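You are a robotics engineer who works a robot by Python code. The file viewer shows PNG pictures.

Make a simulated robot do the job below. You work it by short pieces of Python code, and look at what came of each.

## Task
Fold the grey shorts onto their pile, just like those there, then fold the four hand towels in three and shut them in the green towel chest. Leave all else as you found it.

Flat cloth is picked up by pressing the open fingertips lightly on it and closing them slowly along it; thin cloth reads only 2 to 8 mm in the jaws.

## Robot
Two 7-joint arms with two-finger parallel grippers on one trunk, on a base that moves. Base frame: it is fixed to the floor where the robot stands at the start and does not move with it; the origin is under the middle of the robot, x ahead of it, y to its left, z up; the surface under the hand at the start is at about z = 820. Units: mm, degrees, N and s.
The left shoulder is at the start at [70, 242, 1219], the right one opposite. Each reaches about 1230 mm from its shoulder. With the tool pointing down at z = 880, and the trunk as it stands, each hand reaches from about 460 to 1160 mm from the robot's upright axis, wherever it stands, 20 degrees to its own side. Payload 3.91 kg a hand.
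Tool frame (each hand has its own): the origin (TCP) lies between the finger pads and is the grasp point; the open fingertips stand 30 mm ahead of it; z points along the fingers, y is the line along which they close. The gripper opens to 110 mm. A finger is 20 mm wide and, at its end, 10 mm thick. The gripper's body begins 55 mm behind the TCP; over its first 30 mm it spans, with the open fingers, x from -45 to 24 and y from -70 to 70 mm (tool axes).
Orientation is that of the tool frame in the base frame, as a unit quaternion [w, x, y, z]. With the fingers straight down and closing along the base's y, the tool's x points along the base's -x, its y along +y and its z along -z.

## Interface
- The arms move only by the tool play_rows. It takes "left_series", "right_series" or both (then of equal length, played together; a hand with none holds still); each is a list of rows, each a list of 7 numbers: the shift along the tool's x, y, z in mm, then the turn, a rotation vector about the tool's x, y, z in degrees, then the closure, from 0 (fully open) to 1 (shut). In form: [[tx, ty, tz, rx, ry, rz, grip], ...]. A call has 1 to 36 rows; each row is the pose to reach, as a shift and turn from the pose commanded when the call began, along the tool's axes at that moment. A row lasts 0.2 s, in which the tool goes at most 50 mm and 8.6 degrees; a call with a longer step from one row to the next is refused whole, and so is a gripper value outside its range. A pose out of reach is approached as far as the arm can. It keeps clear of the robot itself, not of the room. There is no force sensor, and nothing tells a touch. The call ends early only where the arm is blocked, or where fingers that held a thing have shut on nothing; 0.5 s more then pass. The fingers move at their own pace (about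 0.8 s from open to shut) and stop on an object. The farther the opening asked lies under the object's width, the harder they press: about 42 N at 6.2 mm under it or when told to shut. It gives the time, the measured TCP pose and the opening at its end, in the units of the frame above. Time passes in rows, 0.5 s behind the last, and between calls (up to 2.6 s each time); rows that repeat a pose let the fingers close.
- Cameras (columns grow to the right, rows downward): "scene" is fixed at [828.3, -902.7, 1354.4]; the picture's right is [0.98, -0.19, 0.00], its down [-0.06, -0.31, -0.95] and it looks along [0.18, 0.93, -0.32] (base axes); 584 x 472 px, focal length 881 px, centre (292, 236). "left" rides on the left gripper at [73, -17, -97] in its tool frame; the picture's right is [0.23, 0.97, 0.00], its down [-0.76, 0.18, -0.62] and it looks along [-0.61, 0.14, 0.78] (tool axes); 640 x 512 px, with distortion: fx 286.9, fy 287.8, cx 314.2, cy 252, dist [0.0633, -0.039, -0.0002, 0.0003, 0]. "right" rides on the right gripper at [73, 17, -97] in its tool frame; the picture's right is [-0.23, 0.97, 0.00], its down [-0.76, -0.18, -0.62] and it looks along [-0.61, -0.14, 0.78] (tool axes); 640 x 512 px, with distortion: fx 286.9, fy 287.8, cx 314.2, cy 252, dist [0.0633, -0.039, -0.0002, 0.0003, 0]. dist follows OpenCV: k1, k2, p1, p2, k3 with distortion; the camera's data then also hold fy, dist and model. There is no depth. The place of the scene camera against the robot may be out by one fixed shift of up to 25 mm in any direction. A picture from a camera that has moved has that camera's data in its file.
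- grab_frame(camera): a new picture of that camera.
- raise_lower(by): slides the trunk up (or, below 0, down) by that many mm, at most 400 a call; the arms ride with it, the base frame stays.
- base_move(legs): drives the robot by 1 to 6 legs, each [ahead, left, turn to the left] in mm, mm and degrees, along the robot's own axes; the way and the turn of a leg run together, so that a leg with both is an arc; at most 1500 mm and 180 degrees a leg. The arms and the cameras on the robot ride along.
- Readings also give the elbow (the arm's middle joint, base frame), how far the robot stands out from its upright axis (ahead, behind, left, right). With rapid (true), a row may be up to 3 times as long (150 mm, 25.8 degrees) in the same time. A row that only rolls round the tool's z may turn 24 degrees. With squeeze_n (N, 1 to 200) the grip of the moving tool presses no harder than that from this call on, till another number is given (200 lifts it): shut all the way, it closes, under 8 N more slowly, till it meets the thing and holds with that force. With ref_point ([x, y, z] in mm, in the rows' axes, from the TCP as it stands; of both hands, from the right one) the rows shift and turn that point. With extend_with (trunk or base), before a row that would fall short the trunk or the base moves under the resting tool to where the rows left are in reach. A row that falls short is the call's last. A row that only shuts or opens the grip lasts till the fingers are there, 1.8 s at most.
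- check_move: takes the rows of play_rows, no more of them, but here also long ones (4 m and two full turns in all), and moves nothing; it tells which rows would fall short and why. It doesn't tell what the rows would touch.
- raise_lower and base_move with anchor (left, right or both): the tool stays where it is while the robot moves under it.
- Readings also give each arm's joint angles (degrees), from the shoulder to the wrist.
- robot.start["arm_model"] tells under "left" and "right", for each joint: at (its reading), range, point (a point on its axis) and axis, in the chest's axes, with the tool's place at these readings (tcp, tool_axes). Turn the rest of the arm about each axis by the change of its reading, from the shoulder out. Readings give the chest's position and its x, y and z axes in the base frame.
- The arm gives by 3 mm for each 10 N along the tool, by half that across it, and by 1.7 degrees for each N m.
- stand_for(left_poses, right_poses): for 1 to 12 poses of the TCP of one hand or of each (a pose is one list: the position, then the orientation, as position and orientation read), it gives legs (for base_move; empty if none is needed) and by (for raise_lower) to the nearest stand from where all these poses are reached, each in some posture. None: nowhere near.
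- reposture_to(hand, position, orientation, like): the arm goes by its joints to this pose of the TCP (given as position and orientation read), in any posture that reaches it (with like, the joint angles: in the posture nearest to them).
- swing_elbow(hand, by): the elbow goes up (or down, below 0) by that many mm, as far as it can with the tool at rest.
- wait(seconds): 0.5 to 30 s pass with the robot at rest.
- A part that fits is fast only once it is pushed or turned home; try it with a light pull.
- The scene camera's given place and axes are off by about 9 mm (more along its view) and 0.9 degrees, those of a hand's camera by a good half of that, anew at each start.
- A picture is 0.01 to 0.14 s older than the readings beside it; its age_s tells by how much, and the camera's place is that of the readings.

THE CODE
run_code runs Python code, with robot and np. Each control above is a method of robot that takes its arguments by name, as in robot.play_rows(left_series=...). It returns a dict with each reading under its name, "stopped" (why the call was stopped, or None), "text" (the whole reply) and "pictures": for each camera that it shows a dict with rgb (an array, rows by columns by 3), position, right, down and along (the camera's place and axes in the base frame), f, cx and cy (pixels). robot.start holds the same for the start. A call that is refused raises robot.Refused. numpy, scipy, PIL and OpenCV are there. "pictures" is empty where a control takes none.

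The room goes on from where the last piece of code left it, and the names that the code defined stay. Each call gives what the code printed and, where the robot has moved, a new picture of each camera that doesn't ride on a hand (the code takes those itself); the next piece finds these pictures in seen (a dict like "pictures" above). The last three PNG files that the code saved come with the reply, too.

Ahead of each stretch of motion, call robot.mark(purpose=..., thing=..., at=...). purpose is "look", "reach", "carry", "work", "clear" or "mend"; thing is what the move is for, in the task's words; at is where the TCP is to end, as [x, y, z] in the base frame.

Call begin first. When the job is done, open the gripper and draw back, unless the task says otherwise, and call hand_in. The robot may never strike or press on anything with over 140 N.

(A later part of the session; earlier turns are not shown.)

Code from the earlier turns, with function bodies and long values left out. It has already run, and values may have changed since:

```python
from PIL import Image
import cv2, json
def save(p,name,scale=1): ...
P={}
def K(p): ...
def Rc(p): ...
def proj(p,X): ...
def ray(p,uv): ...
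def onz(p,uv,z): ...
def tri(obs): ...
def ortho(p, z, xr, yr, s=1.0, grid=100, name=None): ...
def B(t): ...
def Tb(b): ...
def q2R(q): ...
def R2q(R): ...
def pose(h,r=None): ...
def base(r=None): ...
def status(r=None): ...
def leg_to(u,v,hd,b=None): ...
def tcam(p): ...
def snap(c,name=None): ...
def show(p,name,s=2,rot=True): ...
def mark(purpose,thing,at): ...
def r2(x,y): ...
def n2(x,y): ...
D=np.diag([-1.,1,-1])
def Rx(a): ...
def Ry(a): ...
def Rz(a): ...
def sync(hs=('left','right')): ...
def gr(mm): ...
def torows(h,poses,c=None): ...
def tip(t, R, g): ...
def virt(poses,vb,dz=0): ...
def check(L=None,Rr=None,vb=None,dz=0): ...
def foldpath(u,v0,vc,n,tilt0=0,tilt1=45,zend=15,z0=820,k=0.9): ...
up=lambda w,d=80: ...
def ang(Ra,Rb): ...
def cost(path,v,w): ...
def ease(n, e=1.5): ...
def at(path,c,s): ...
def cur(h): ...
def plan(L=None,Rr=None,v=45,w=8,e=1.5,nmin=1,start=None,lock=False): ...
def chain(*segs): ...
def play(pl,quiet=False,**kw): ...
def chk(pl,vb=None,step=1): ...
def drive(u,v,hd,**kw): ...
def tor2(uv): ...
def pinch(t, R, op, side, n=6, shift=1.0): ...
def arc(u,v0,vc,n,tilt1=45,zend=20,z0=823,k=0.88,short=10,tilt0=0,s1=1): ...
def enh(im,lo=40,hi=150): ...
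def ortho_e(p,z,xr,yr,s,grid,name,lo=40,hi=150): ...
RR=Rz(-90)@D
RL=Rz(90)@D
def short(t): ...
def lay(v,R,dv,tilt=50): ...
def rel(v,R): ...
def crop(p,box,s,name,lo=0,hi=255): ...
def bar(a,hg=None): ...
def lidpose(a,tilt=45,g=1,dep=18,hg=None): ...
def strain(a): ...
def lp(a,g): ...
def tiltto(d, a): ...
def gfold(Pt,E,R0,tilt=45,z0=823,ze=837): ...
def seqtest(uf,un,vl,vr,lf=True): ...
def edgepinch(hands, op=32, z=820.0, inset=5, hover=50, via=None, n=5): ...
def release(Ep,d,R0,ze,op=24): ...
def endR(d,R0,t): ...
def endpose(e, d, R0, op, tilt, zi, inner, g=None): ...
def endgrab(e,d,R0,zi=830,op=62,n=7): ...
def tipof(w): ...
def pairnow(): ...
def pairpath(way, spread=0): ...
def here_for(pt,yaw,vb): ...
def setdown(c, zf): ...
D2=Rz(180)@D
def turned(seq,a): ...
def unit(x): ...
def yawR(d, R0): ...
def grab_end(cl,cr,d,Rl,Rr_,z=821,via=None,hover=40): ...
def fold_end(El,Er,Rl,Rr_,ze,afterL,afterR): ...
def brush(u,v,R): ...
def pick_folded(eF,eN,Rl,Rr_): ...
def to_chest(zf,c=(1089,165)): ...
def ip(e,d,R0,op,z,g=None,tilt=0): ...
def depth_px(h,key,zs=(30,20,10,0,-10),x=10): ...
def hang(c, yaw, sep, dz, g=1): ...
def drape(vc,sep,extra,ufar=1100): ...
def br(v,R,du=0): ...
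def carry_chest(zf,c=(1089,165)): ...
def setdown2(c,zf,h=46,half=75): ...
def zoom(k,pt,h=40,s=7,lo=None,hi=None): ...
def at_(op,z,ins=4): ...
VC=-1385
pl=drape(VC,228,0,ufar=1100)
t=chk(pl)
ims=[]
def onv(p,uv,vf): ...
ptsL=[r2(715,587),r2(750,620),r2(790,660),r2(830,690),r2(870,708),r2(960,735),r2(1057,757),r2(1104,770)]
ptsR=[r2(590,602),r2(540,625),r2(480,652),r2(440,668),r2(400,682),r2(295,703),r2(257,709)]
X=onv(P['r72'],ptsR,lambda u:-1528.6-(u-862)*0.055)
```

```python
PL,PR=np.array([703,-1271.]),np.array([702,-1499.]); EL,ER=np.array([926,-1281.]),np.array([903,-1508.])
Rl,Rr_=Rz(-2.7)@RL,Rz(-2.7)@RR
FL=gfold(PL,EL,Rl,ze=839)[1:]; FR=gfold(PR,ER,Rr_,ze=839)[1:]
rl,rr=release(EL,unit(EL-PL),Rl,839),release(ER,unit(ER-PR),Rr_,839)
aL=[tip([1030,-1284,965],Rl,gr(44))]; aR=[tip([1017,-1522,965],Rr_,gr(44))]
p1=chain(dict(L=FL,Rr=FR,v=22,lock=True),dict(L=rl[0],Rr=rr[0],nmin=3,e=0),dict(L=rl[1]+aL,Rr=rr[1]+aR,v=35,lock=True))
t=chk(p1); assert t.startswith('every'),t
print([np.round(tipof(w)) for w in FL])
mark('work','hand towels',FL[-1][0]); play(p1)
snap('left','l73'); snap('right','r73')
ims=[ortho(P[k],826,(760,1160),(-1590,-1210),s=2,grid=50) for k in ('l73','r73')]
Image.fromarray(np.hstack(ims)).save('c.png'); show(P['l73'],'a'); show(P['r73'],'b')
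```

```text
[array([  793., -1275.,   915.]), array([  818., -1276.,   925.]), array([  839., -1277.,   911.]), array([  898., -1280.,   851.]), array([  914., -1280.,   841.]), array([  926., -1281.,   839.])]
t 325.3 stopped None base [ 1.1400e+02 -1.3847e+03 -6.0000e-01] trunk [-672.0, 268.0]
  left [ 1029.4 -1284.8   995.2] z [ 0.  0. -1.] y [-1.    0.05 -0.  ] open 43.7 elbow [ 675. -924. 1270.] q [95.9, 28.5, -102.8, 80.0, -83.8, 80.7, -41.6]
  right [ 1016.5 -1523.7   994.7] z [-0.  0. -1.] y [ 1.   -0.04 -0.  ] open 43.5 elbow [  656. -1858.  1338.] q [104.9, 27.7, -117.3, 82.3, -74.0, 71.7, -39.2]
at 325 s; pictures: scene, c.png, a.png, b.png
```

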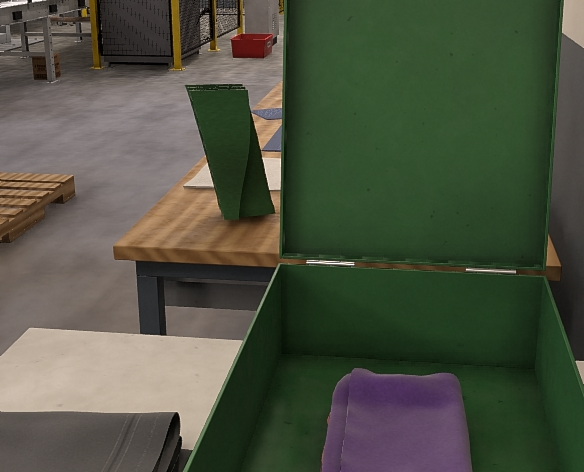

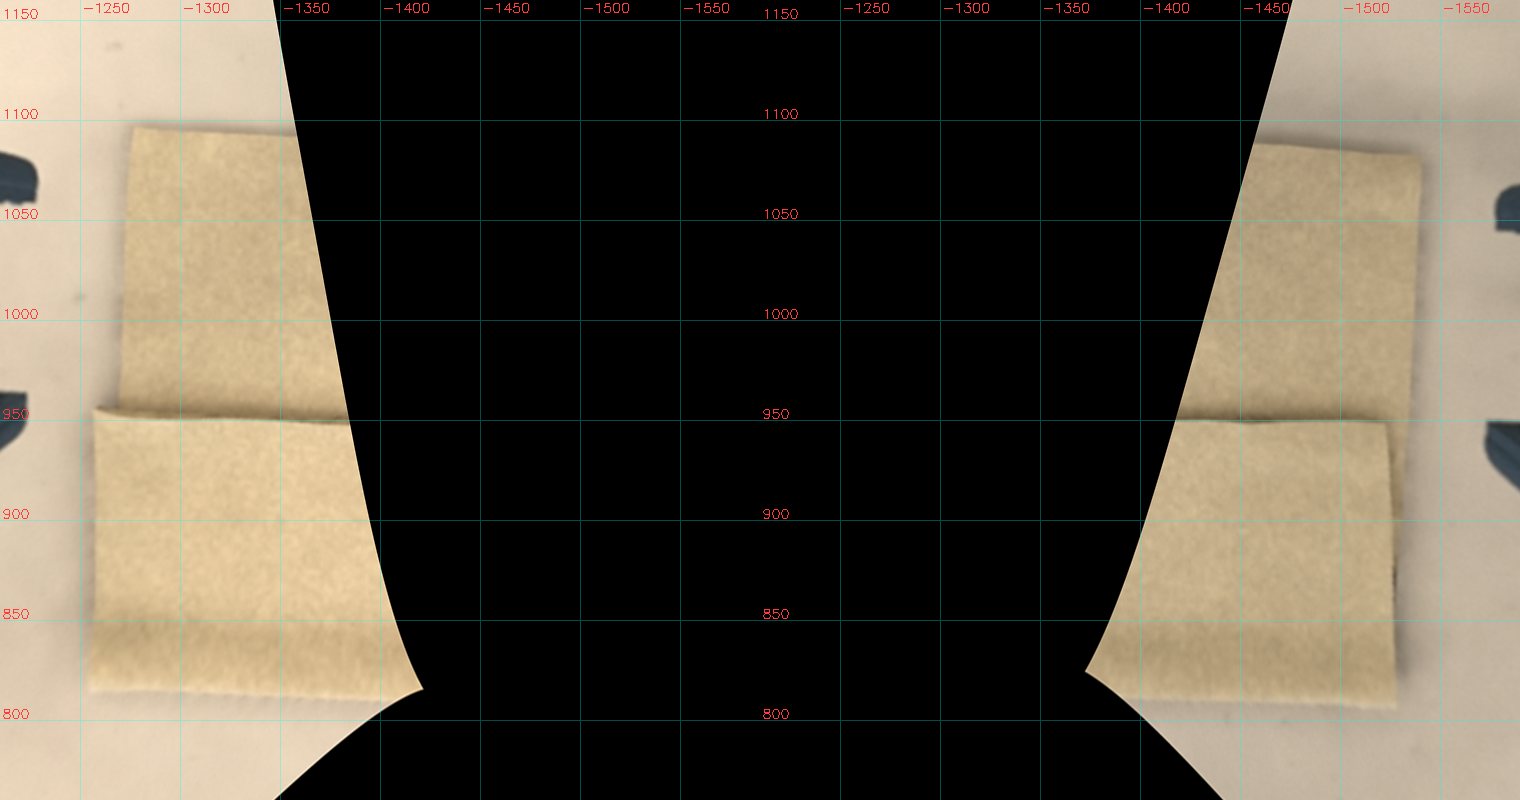

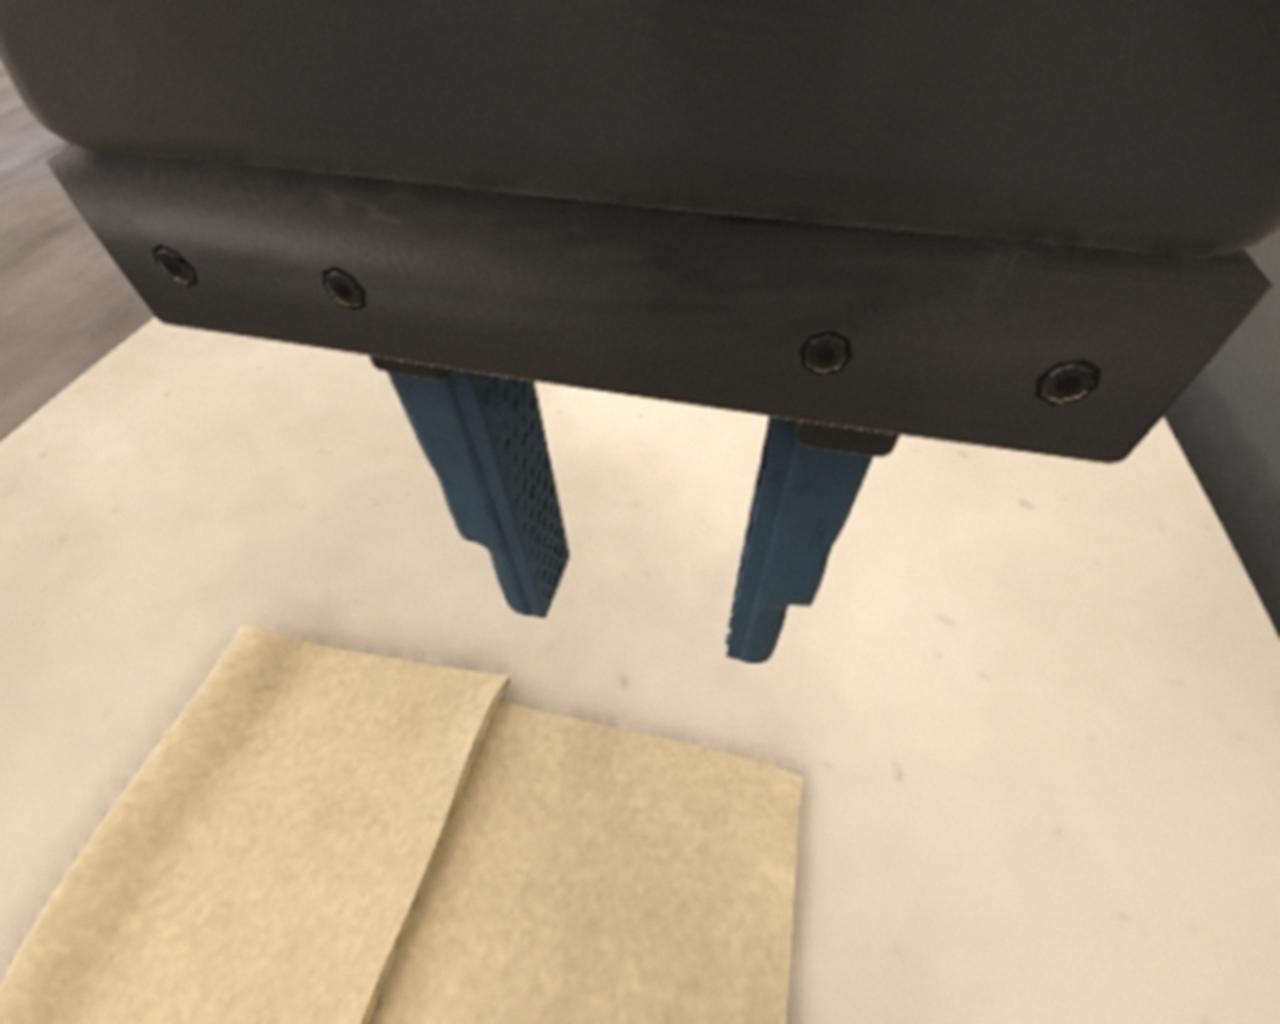

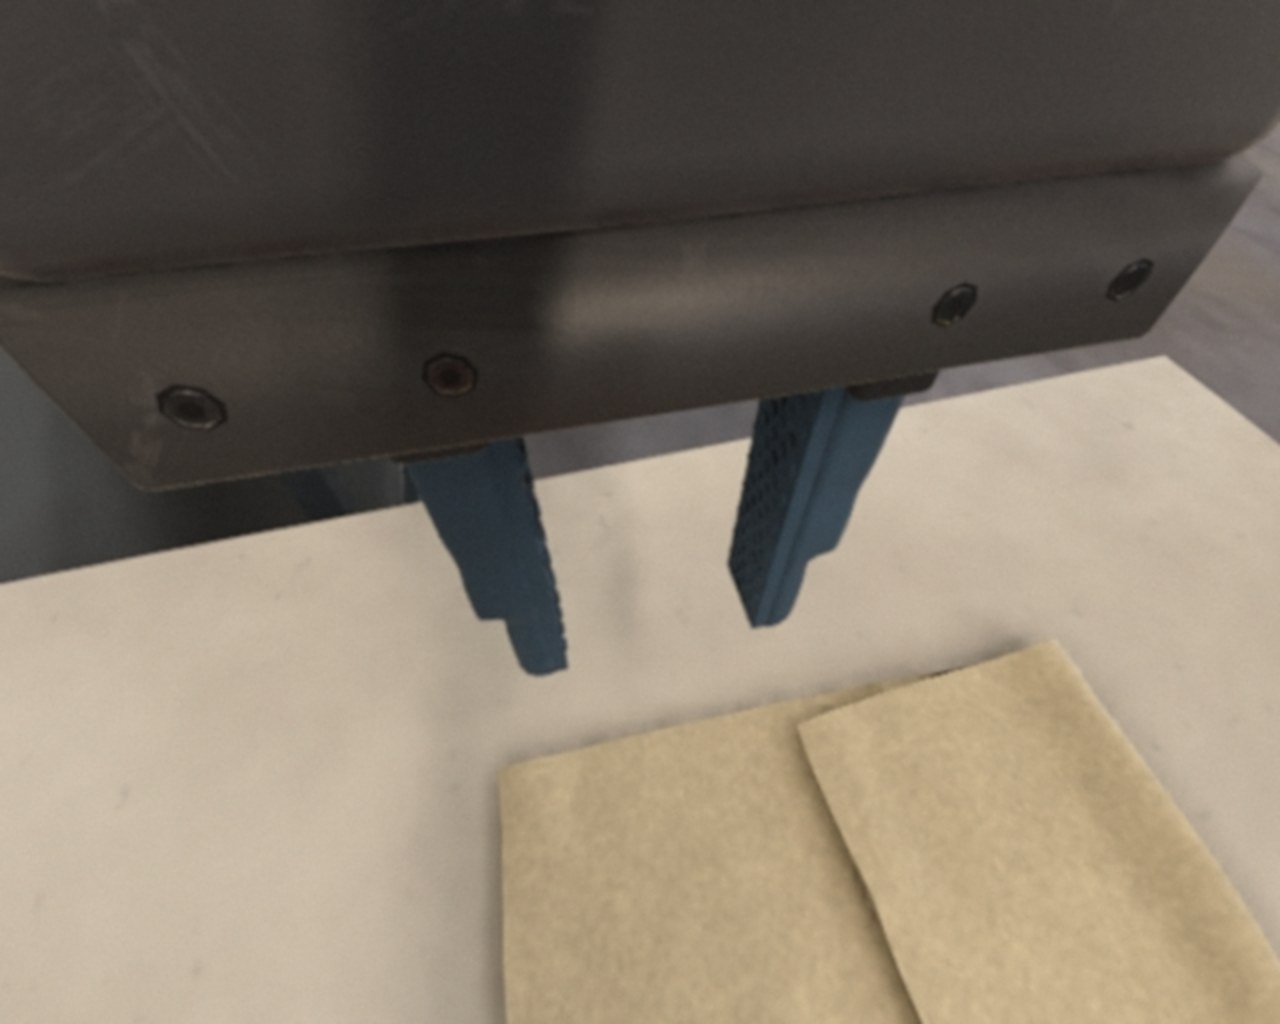

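```python
cl=onz(P['l73'],[r2(803,777)],824)[0][:2]; cr=onz(P['r73'],[r2(501,768)],824)[0][:2]; print(cl,cr)
s=unit(cr-cl); d=np.array([s[1],-s[0]]); print(d)
Rl,Rr_=yawR(d,RL),yawR(d,RR)
E,ok=grab_end(cl,cr,d,Rl,Rr_); print(E,ok)
snap('left','l74'); snap('right','r74'); show(P['l74'],'a'); show(P['r74'],'b')
```

```text
[ 1097.  -1276.4] [ 1081.6 -1541.3]
[-0.99831442  0.05803715]
t 328.5 stopped None base [ 1.1400e+02 -1.3847e+03 -6.0000e-01] trunk [-672.0, 268.0]
  left [ 1051.3 -1292.8   854.2] z [ 0. -0. -1.] y [-1.    0.05 -0.  ] open 5.6 elbow [ 691. -961. 1196.] q [87.7, 24.4, -105.7, 72.0, -87.5, 72.8, -44.7]
  right [ 1038.2 -1522.    853.5] z [ 0.01  0.   -1.  ] y [ 1.   -0.06  0.01] open 5.7 elbow [  682. -1824.  1256.] q [95.4, 23.8, -119.6, 74.6, -77.7, 64.6, -40.4]
{'left': array([ 1051.03118216, -1291.75798769]), 'right': array([ 1037.7205197 , -1520.71866844])} True
at 329 s; pictures: scene, a.png, b.png
```

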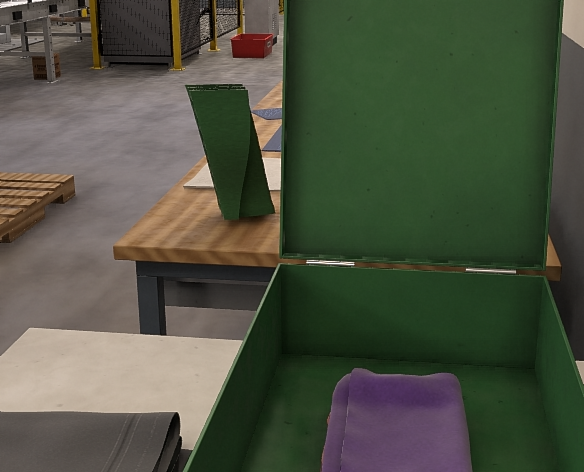

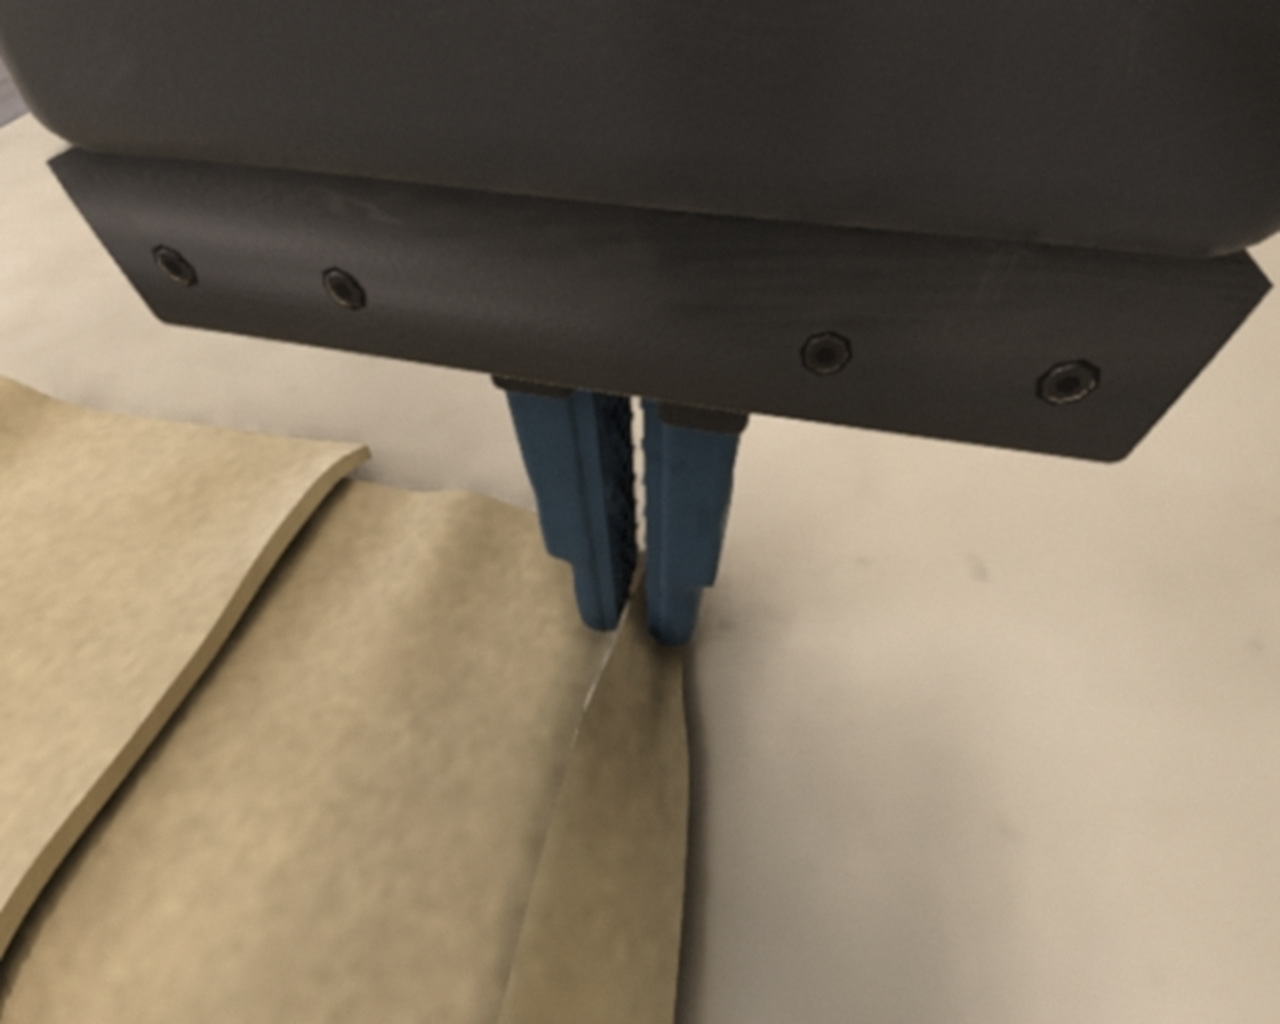

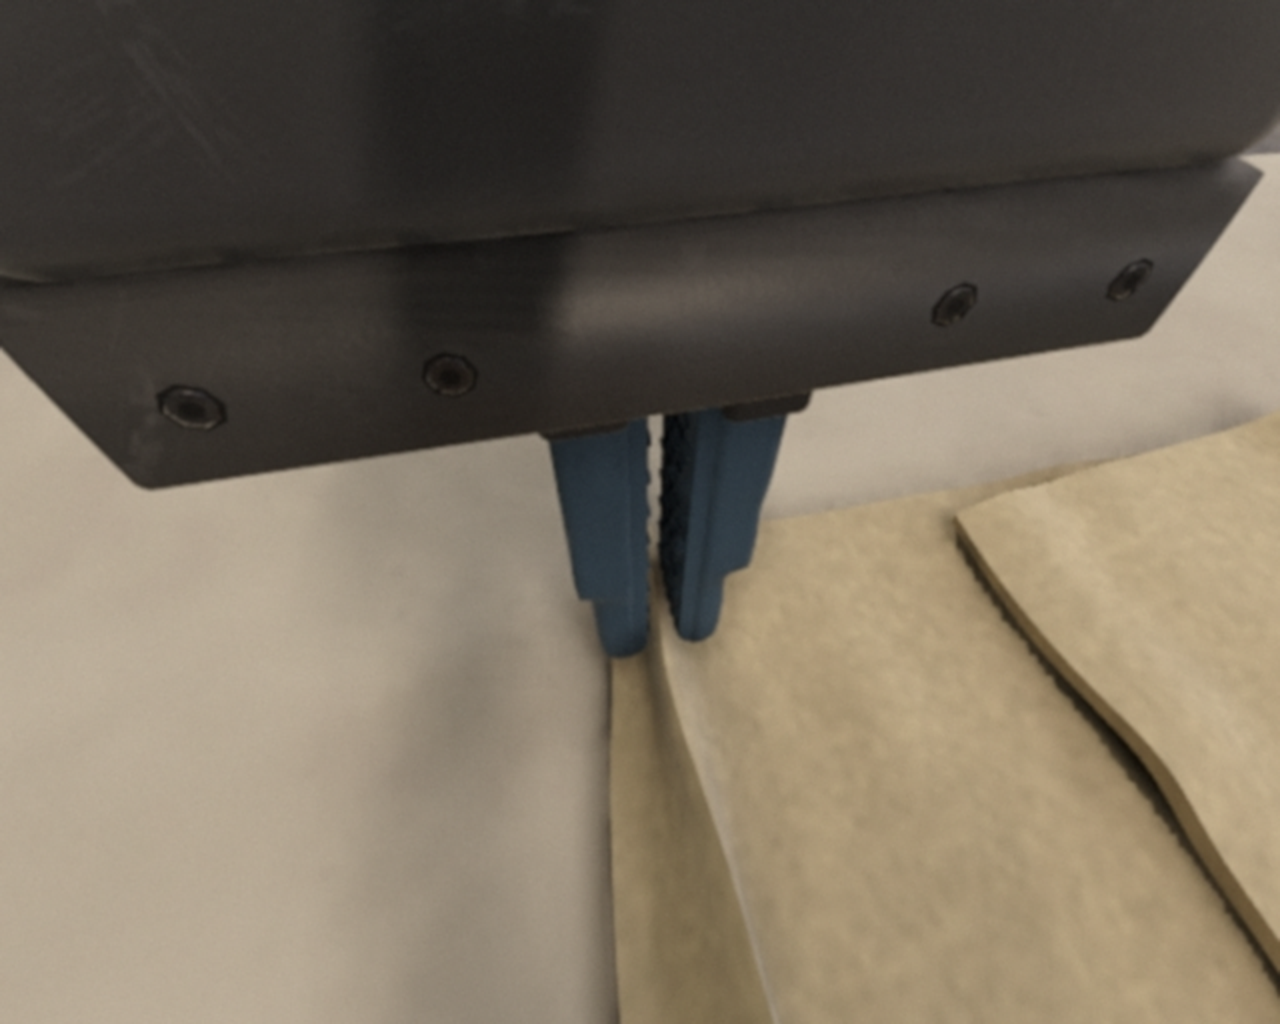

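```python
def lowpad(Ep,d,R0,s,z,a,op):
    d3=np.array([d[0],d[1],0.]); R=tiltto(d,a if abs(a)>1e-3 else 1e-3)@R0; upv=-d3*np.cos(np.radians(a))+np.array([0,0,np.sin(np.radians(a))])
    return tip(np.array([Ep[0],Ep[1],z])+d3*s+upv*op/2,R,gr(op))
el,er=tipof(cur('left'))[:2],tipof(cur('right'))[:2]
El,Er=np.array([877,-1286.5]),np.array([878,-1516.])
dl,dr=unit(El-el),unit(Er-er)
FL=gfold(el,El,Rl,ze=843); FR=gfold(er,Er,Rr_,ze=843)
def rel(E_,d_,R0): return ([lowpad(E_,d_,R0,2,841,45,40)],[lowpad(E_,d_,R0,5,841,20,44),lowpad(E_,d_,R0,8,841,0,44)],[lowpad(E_,d_,R0,28,840,-2,44),lowpad(E_,d_,R0,64,841,-3,44),lowpad(E_,d_,R0,86,852,-2,44)],[lowpad(E_,d_,R0,80,880,0,50)])
a,b=rel(El,dl,Rl),rel(Er,dr,Rr_)
eF=np.array([888,-1262.]); eN=np.array([880,-1531.]); dF=unit(eN-eF)
p1=chain(dict(L=FL,Rr=FR,v=22,lock=True),dict(L=a[0],Rr=b[0],nmin=3,e=0),dict(L=a[1]+a[2],Rr=b[1]+b[2],v=16,lock=True,e=.7),
         dict(L=a[3]+[endpose(eF,dF,D2,62,7.5,895,60)],Rr=b[3]+[endpose(eN,-dF,D,62,7.5,895,60)],v=30,w=8.3,lock=True,e=1))
t=chk(p1,step=2); print(len(p1['left']),t[:200]); assert t.startswith('every')
print(min(tipof(w)[2] for w in p1['left'][5:]))
mark('work','hand towels',FL[-1][0]); play(p1)
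snap('left','l75'); snap('right','r75')
ims=[ortho(P[k],834,(770,1000),(-1580,-1210),s=2.5,grid=50) for k in ('l75','r75')]
Image.fromarray(np.vstack(ims)).save('c.png'); show(P['l75'],'a'); show(P['r75'],'b')
```

```text
42 every row is in reach
839.32802189921
t 339.2 stopped None base [ 1.1400e+02 -1.3847e+03 -6.0000e-01] trunk [-672.0, 268.0]
  left [  886.5 -1288.8   920.2] z [ 0.   -0.13 -0.99] y [ 0.   -0.99  0.13] open 60.2 elbow [ 633. -845. 1248.] q [93.6, 38.0, -107.1, 102.3, -87.7, 68.0, 63.8]
  right [  882.4 -1506.5   919.2] z [ 0.01  0.13 -0.99] y [0.   0.99 0.13] open 60.1 elbow [  622. -1935.  1282.] q [98.4, 37.2, -113.8, 102.6, -84.3, 63.0, -118.2]
at 339 s; pictures: scene, c.png, a.png, b.png
```

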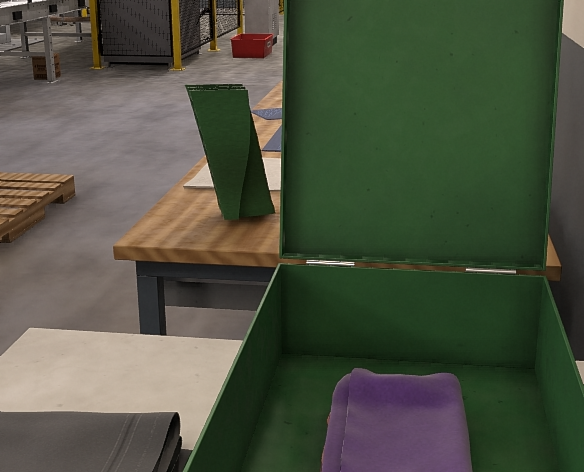

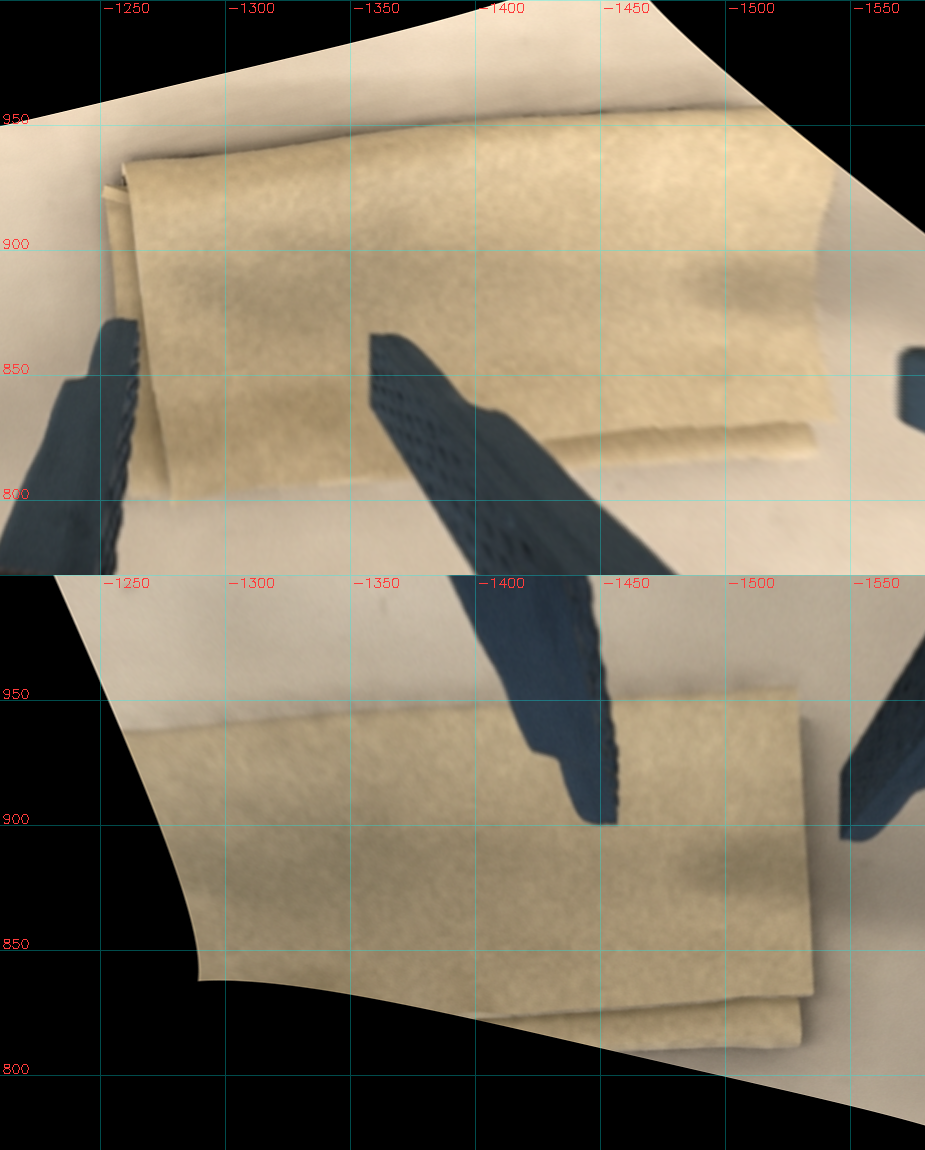

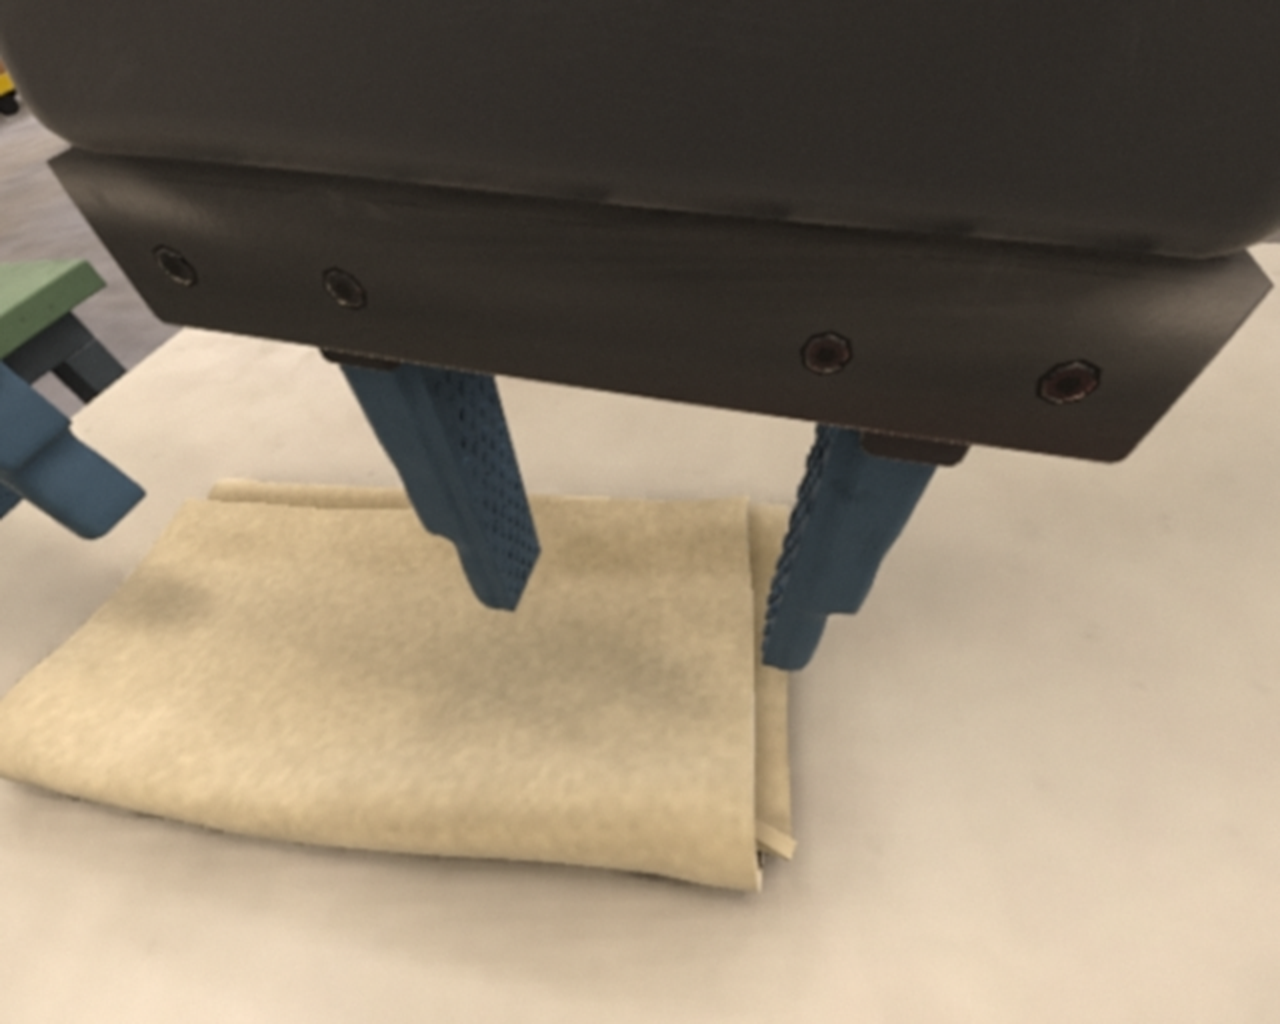

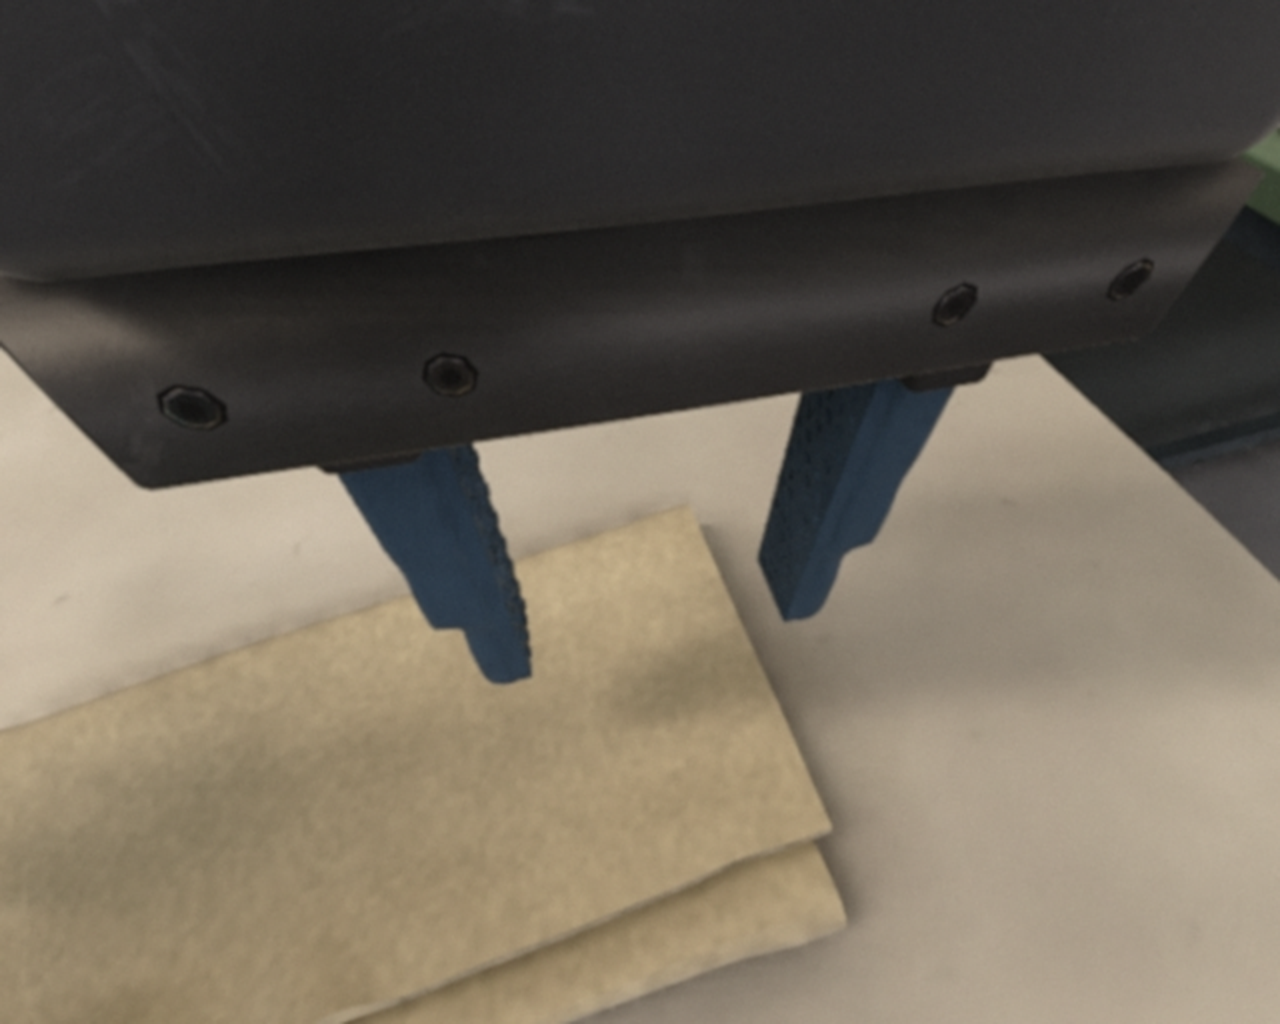

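```python
eF=np.array([868,-1258.5]); eN=np.array([882,-1532.])
r=pick_folded(eF,eN,D2,D)
snap('left','l76'); snap('right','r76'); show(P['l76'],'a'); show(P['r76'],'b'); print(pairnow()[:2])
```

```text
t 343.7 stopped None base [ 1.1400e+02 -1.3847e+03 -6.0000e-01] trunk [-672.0, 268.0]
  left [  871.3 -1303.6   915.1] z [ 0.01 -0.28 -0.96] y [-0.   -0.96  0.28] open 10.0 elbow [ 621. -827. 1231.] q [91.8, 40.4, -105.6, 104.9, -86.3, 60.5, 63.0]
  right [  879.3 -1489.1   913.8] z [-0.01  0.29 -0.96] y [-0.    0.96  0.29] open 10.4 elbow [  616. -1947.  1259.] q [95.8, 38.7, -111.1, 102.5, -79.9, 57.5, -122.1]
(array([  875.        , -1395.25      ,   886.12991622]), np.float64(92.548856274178))
at 344 s; pictures: scene, a.png, b.png
```

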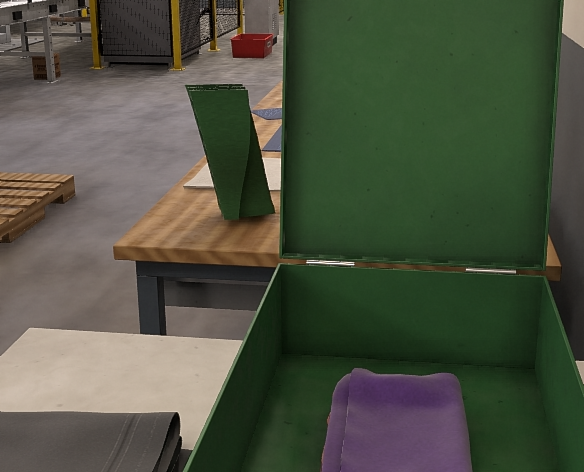

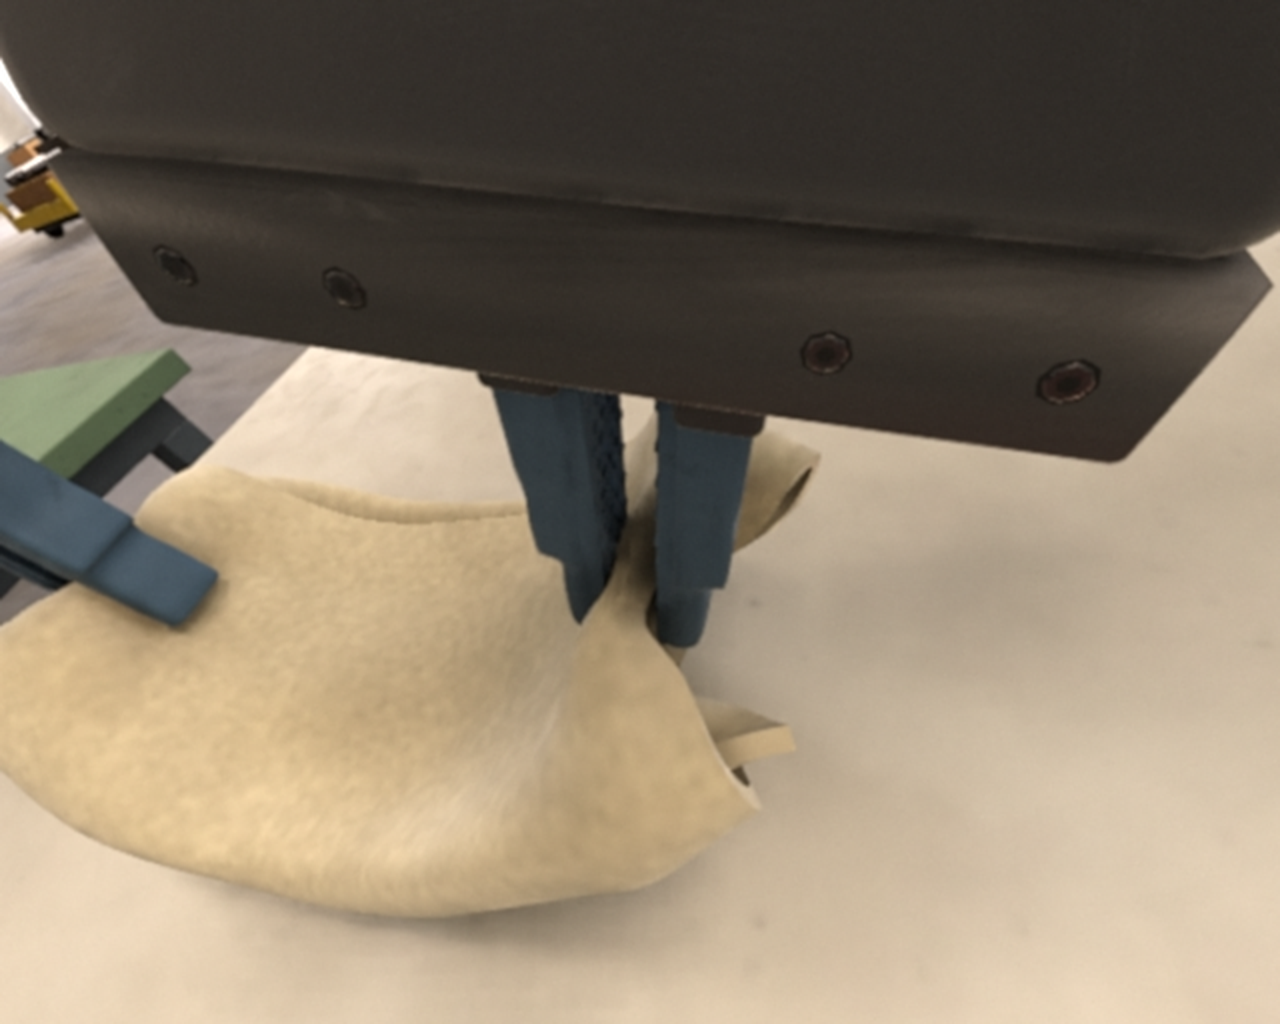

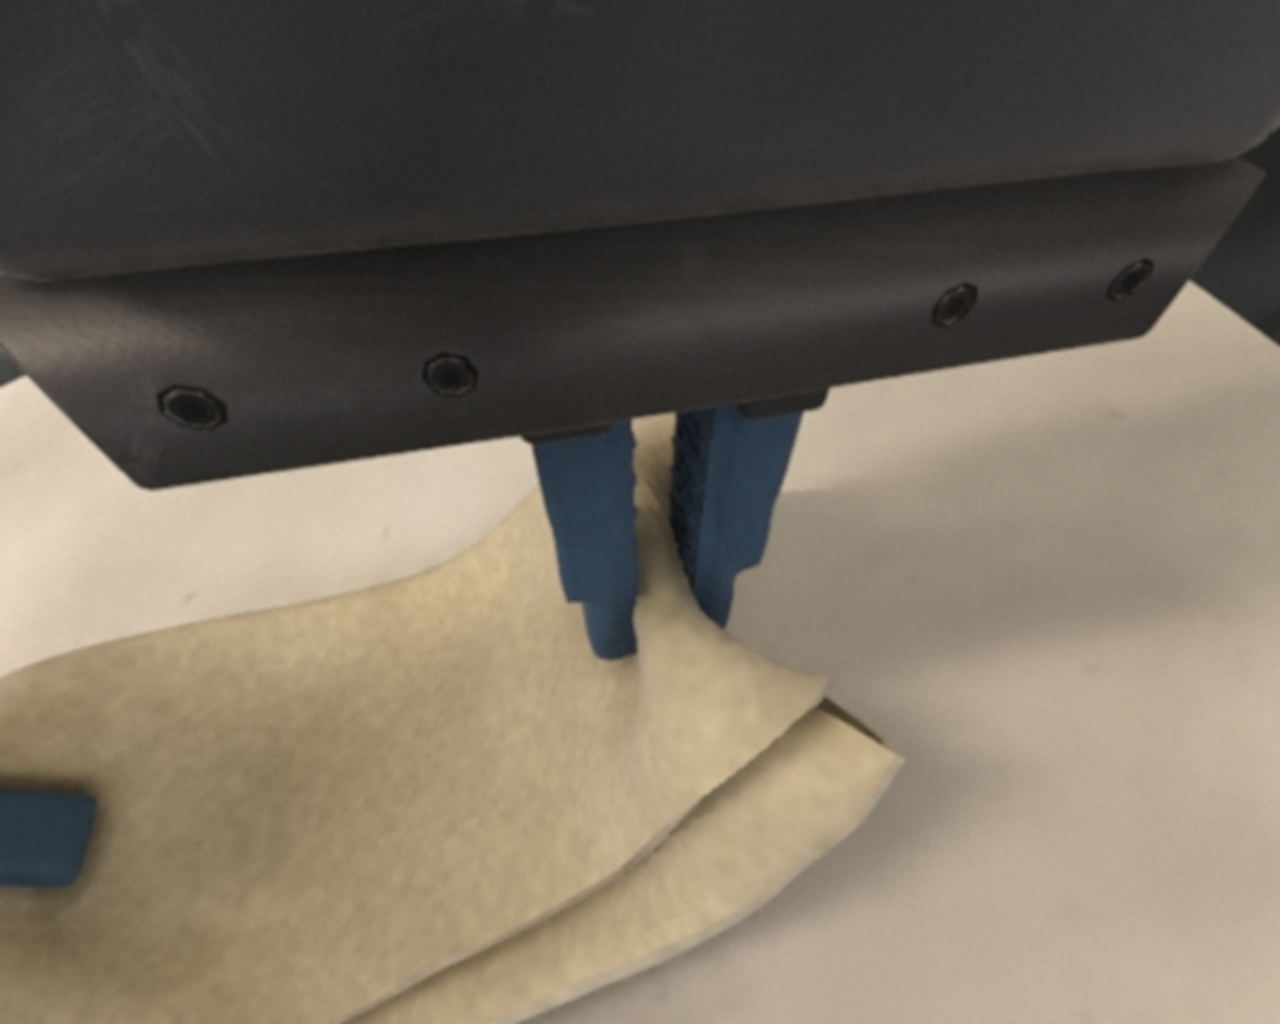

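```python
carry_chest(870)
snap('left','l77'); snap('right','r77'); show(P['l77'],'a'); show(P['r77'],'b')
print(pairnow()[:2], tipof(cur('left')), tipof(cur('right')))
```

```text
t 346.4 stopped None base [ 1.1400e+02 -1.3847e+03 -6.0000e-01] trunk [-672.0, 268.0]
  left [ 1013.5 -1138.8  1069.5] z [-0.05 -0.28 -0.96] y [-0.21 -0.93  0.28] open 9.9 elbow [ 598. -801. 1279.] q [98.1, 43.9, -98.6, 83.0, -69.8, 79.4, 24.6]
  right [  979.4 -1322.3  1068.3] z [ 0.06  0.29 -0.96] y [0.22 0.93 0.29] open 10.4 elbow [  682. -1793.  1331.] q [102.6, 20.7, -104.8, 85.0, -72.1, 64.5, -107.6]
t 354.4 stopped None base [ 232.4 -139.2   11.3] trunk [-672.0, 268.0]
  left [1062.5  295.2 1069.4] z [ 0.01 -0.28 -0.96] y [-0.02 -0.96  0.28] open 9.9 elbow [ 585.  539. 1279.] q [98.0, 43.9, -98.6, 83.0, -69.8, 79.4, 24.4]
  right [1067.7  109.8 1067.7] z [-0.01  0.29 -0.96] y [0.02 0.96 0.29] open 10.3 elbow [ 877. -412. 1330.] q [102.6, 20.6, -104.8, 84.7, -71.9, 64.8, -107.6]
(array([1065.1409533 ,  202.55688121, 1039.80456074]), np.float64(91.57629771843725)) [1062.82624249  286.67151046 1040.64509803] [1067.45566411  118.44225196 1038.96402345]
at 354 s; pictures: scene, a.png, b.png
```

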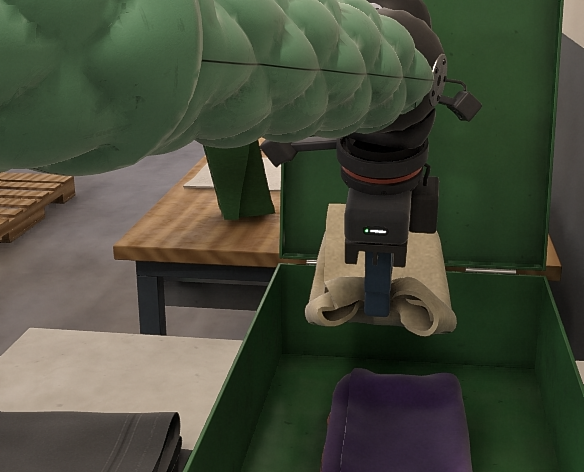

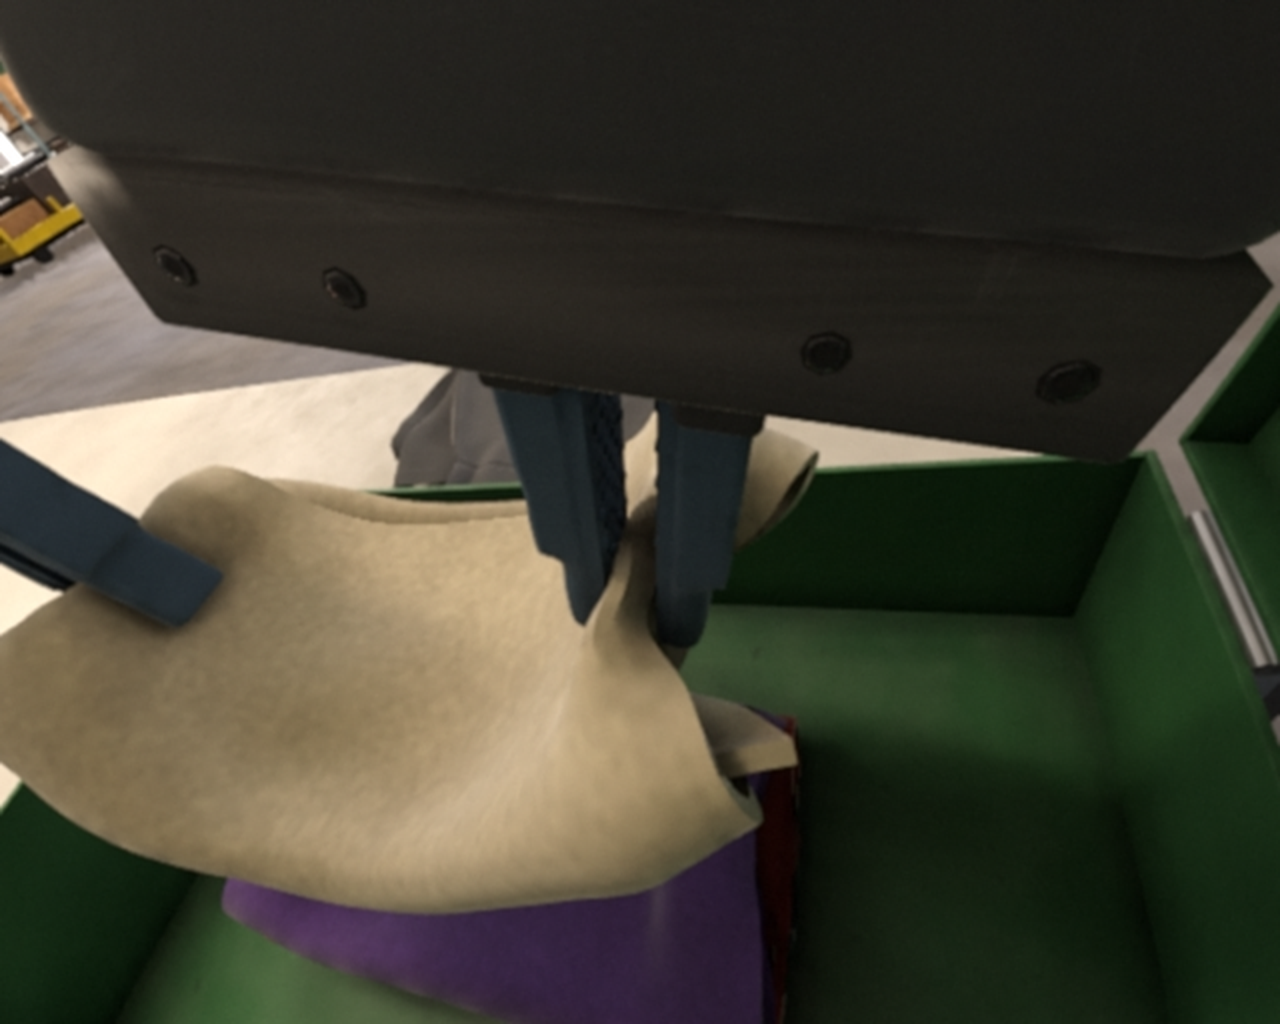

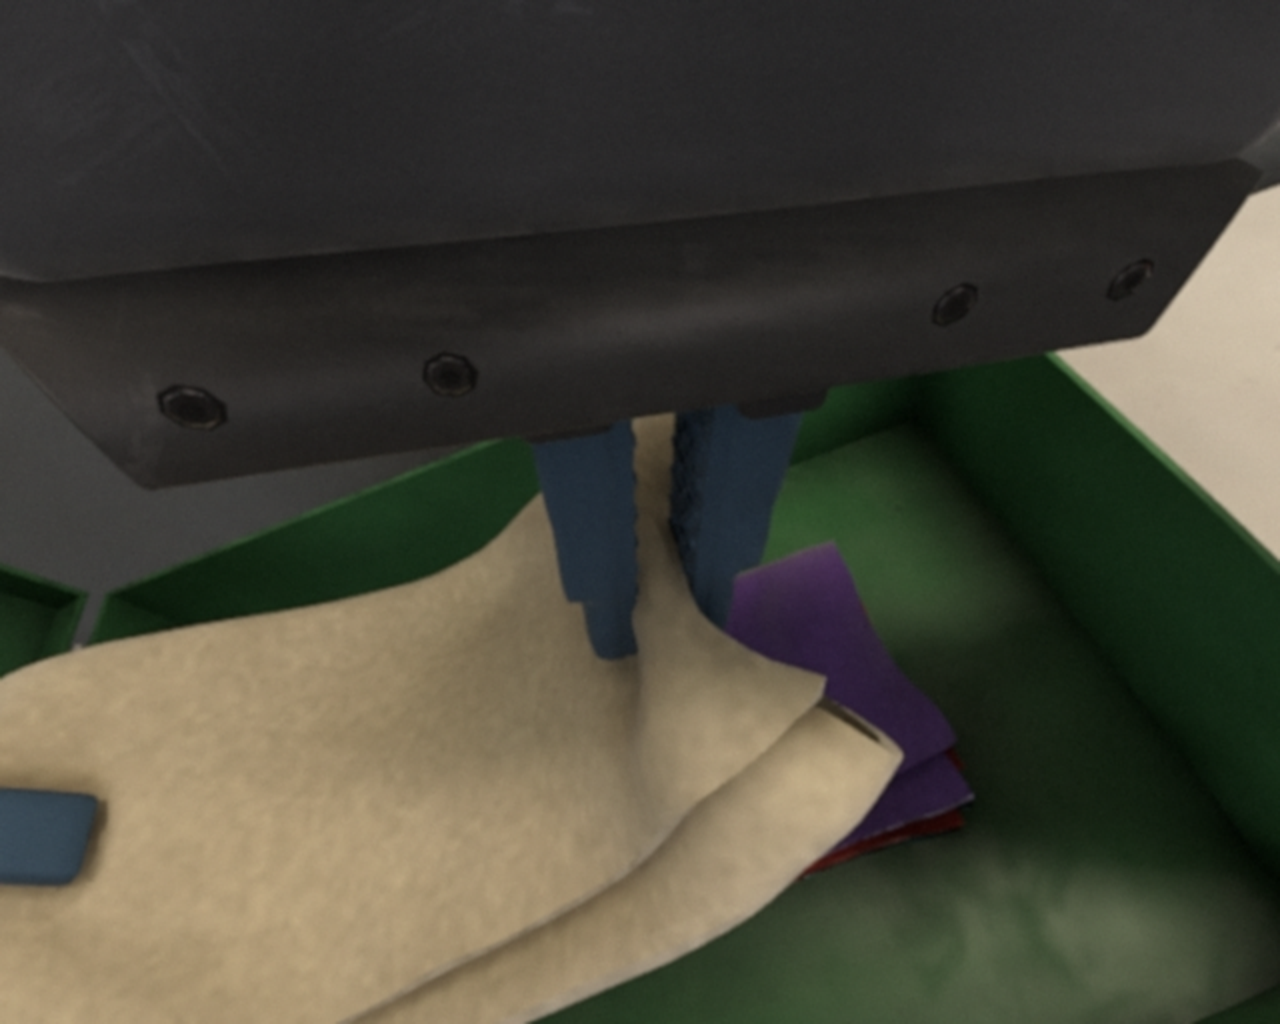

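```python
pl=setdown2((1088,168),872,half=77); t=chk(pl); assert t.startswith('every'),t
mark('carry','hand towels',[1088,250,948]); play(pl)
snap('left','l78'); snap('right','r78'); show(P['l78'],'a'); show(P['r78'],'b')
a=ortho(P['l78'],888,(980,1200),(-10,340),s=2.5,grid=50)
b=ortho(P['r78'],888,(980,1200),(-10,340),s=2.5,grid=50)
Image.fromarray(np.vstack([a,b])).save('c.png')
```

```text
t 359.2 stopped None base [ 232.3 -139.5   11.2] trunk [-672.0, 268.0]
  left [1088.4  283.3 1040.4] z [ 0. -0. -1.] y [-0.04 -1.    0.  ] open 76.1 elbow [ 628.  498. 1299.] q [100.3, 37.5, -105.0, 80.9, -80.8, 82.3, 28.1]
  right [1085.1   53.  1041.4] z [ 0.  0. -1.] y [0.04 1.   0.  ] open 76.0 elbow [ 874. -400. 1349.] q [104.9, 19.0, -111.0, 82.6, -74.2, 76.0, -107.1]
at 359 s; pictures: scene, a.png, b.png, c.png
```

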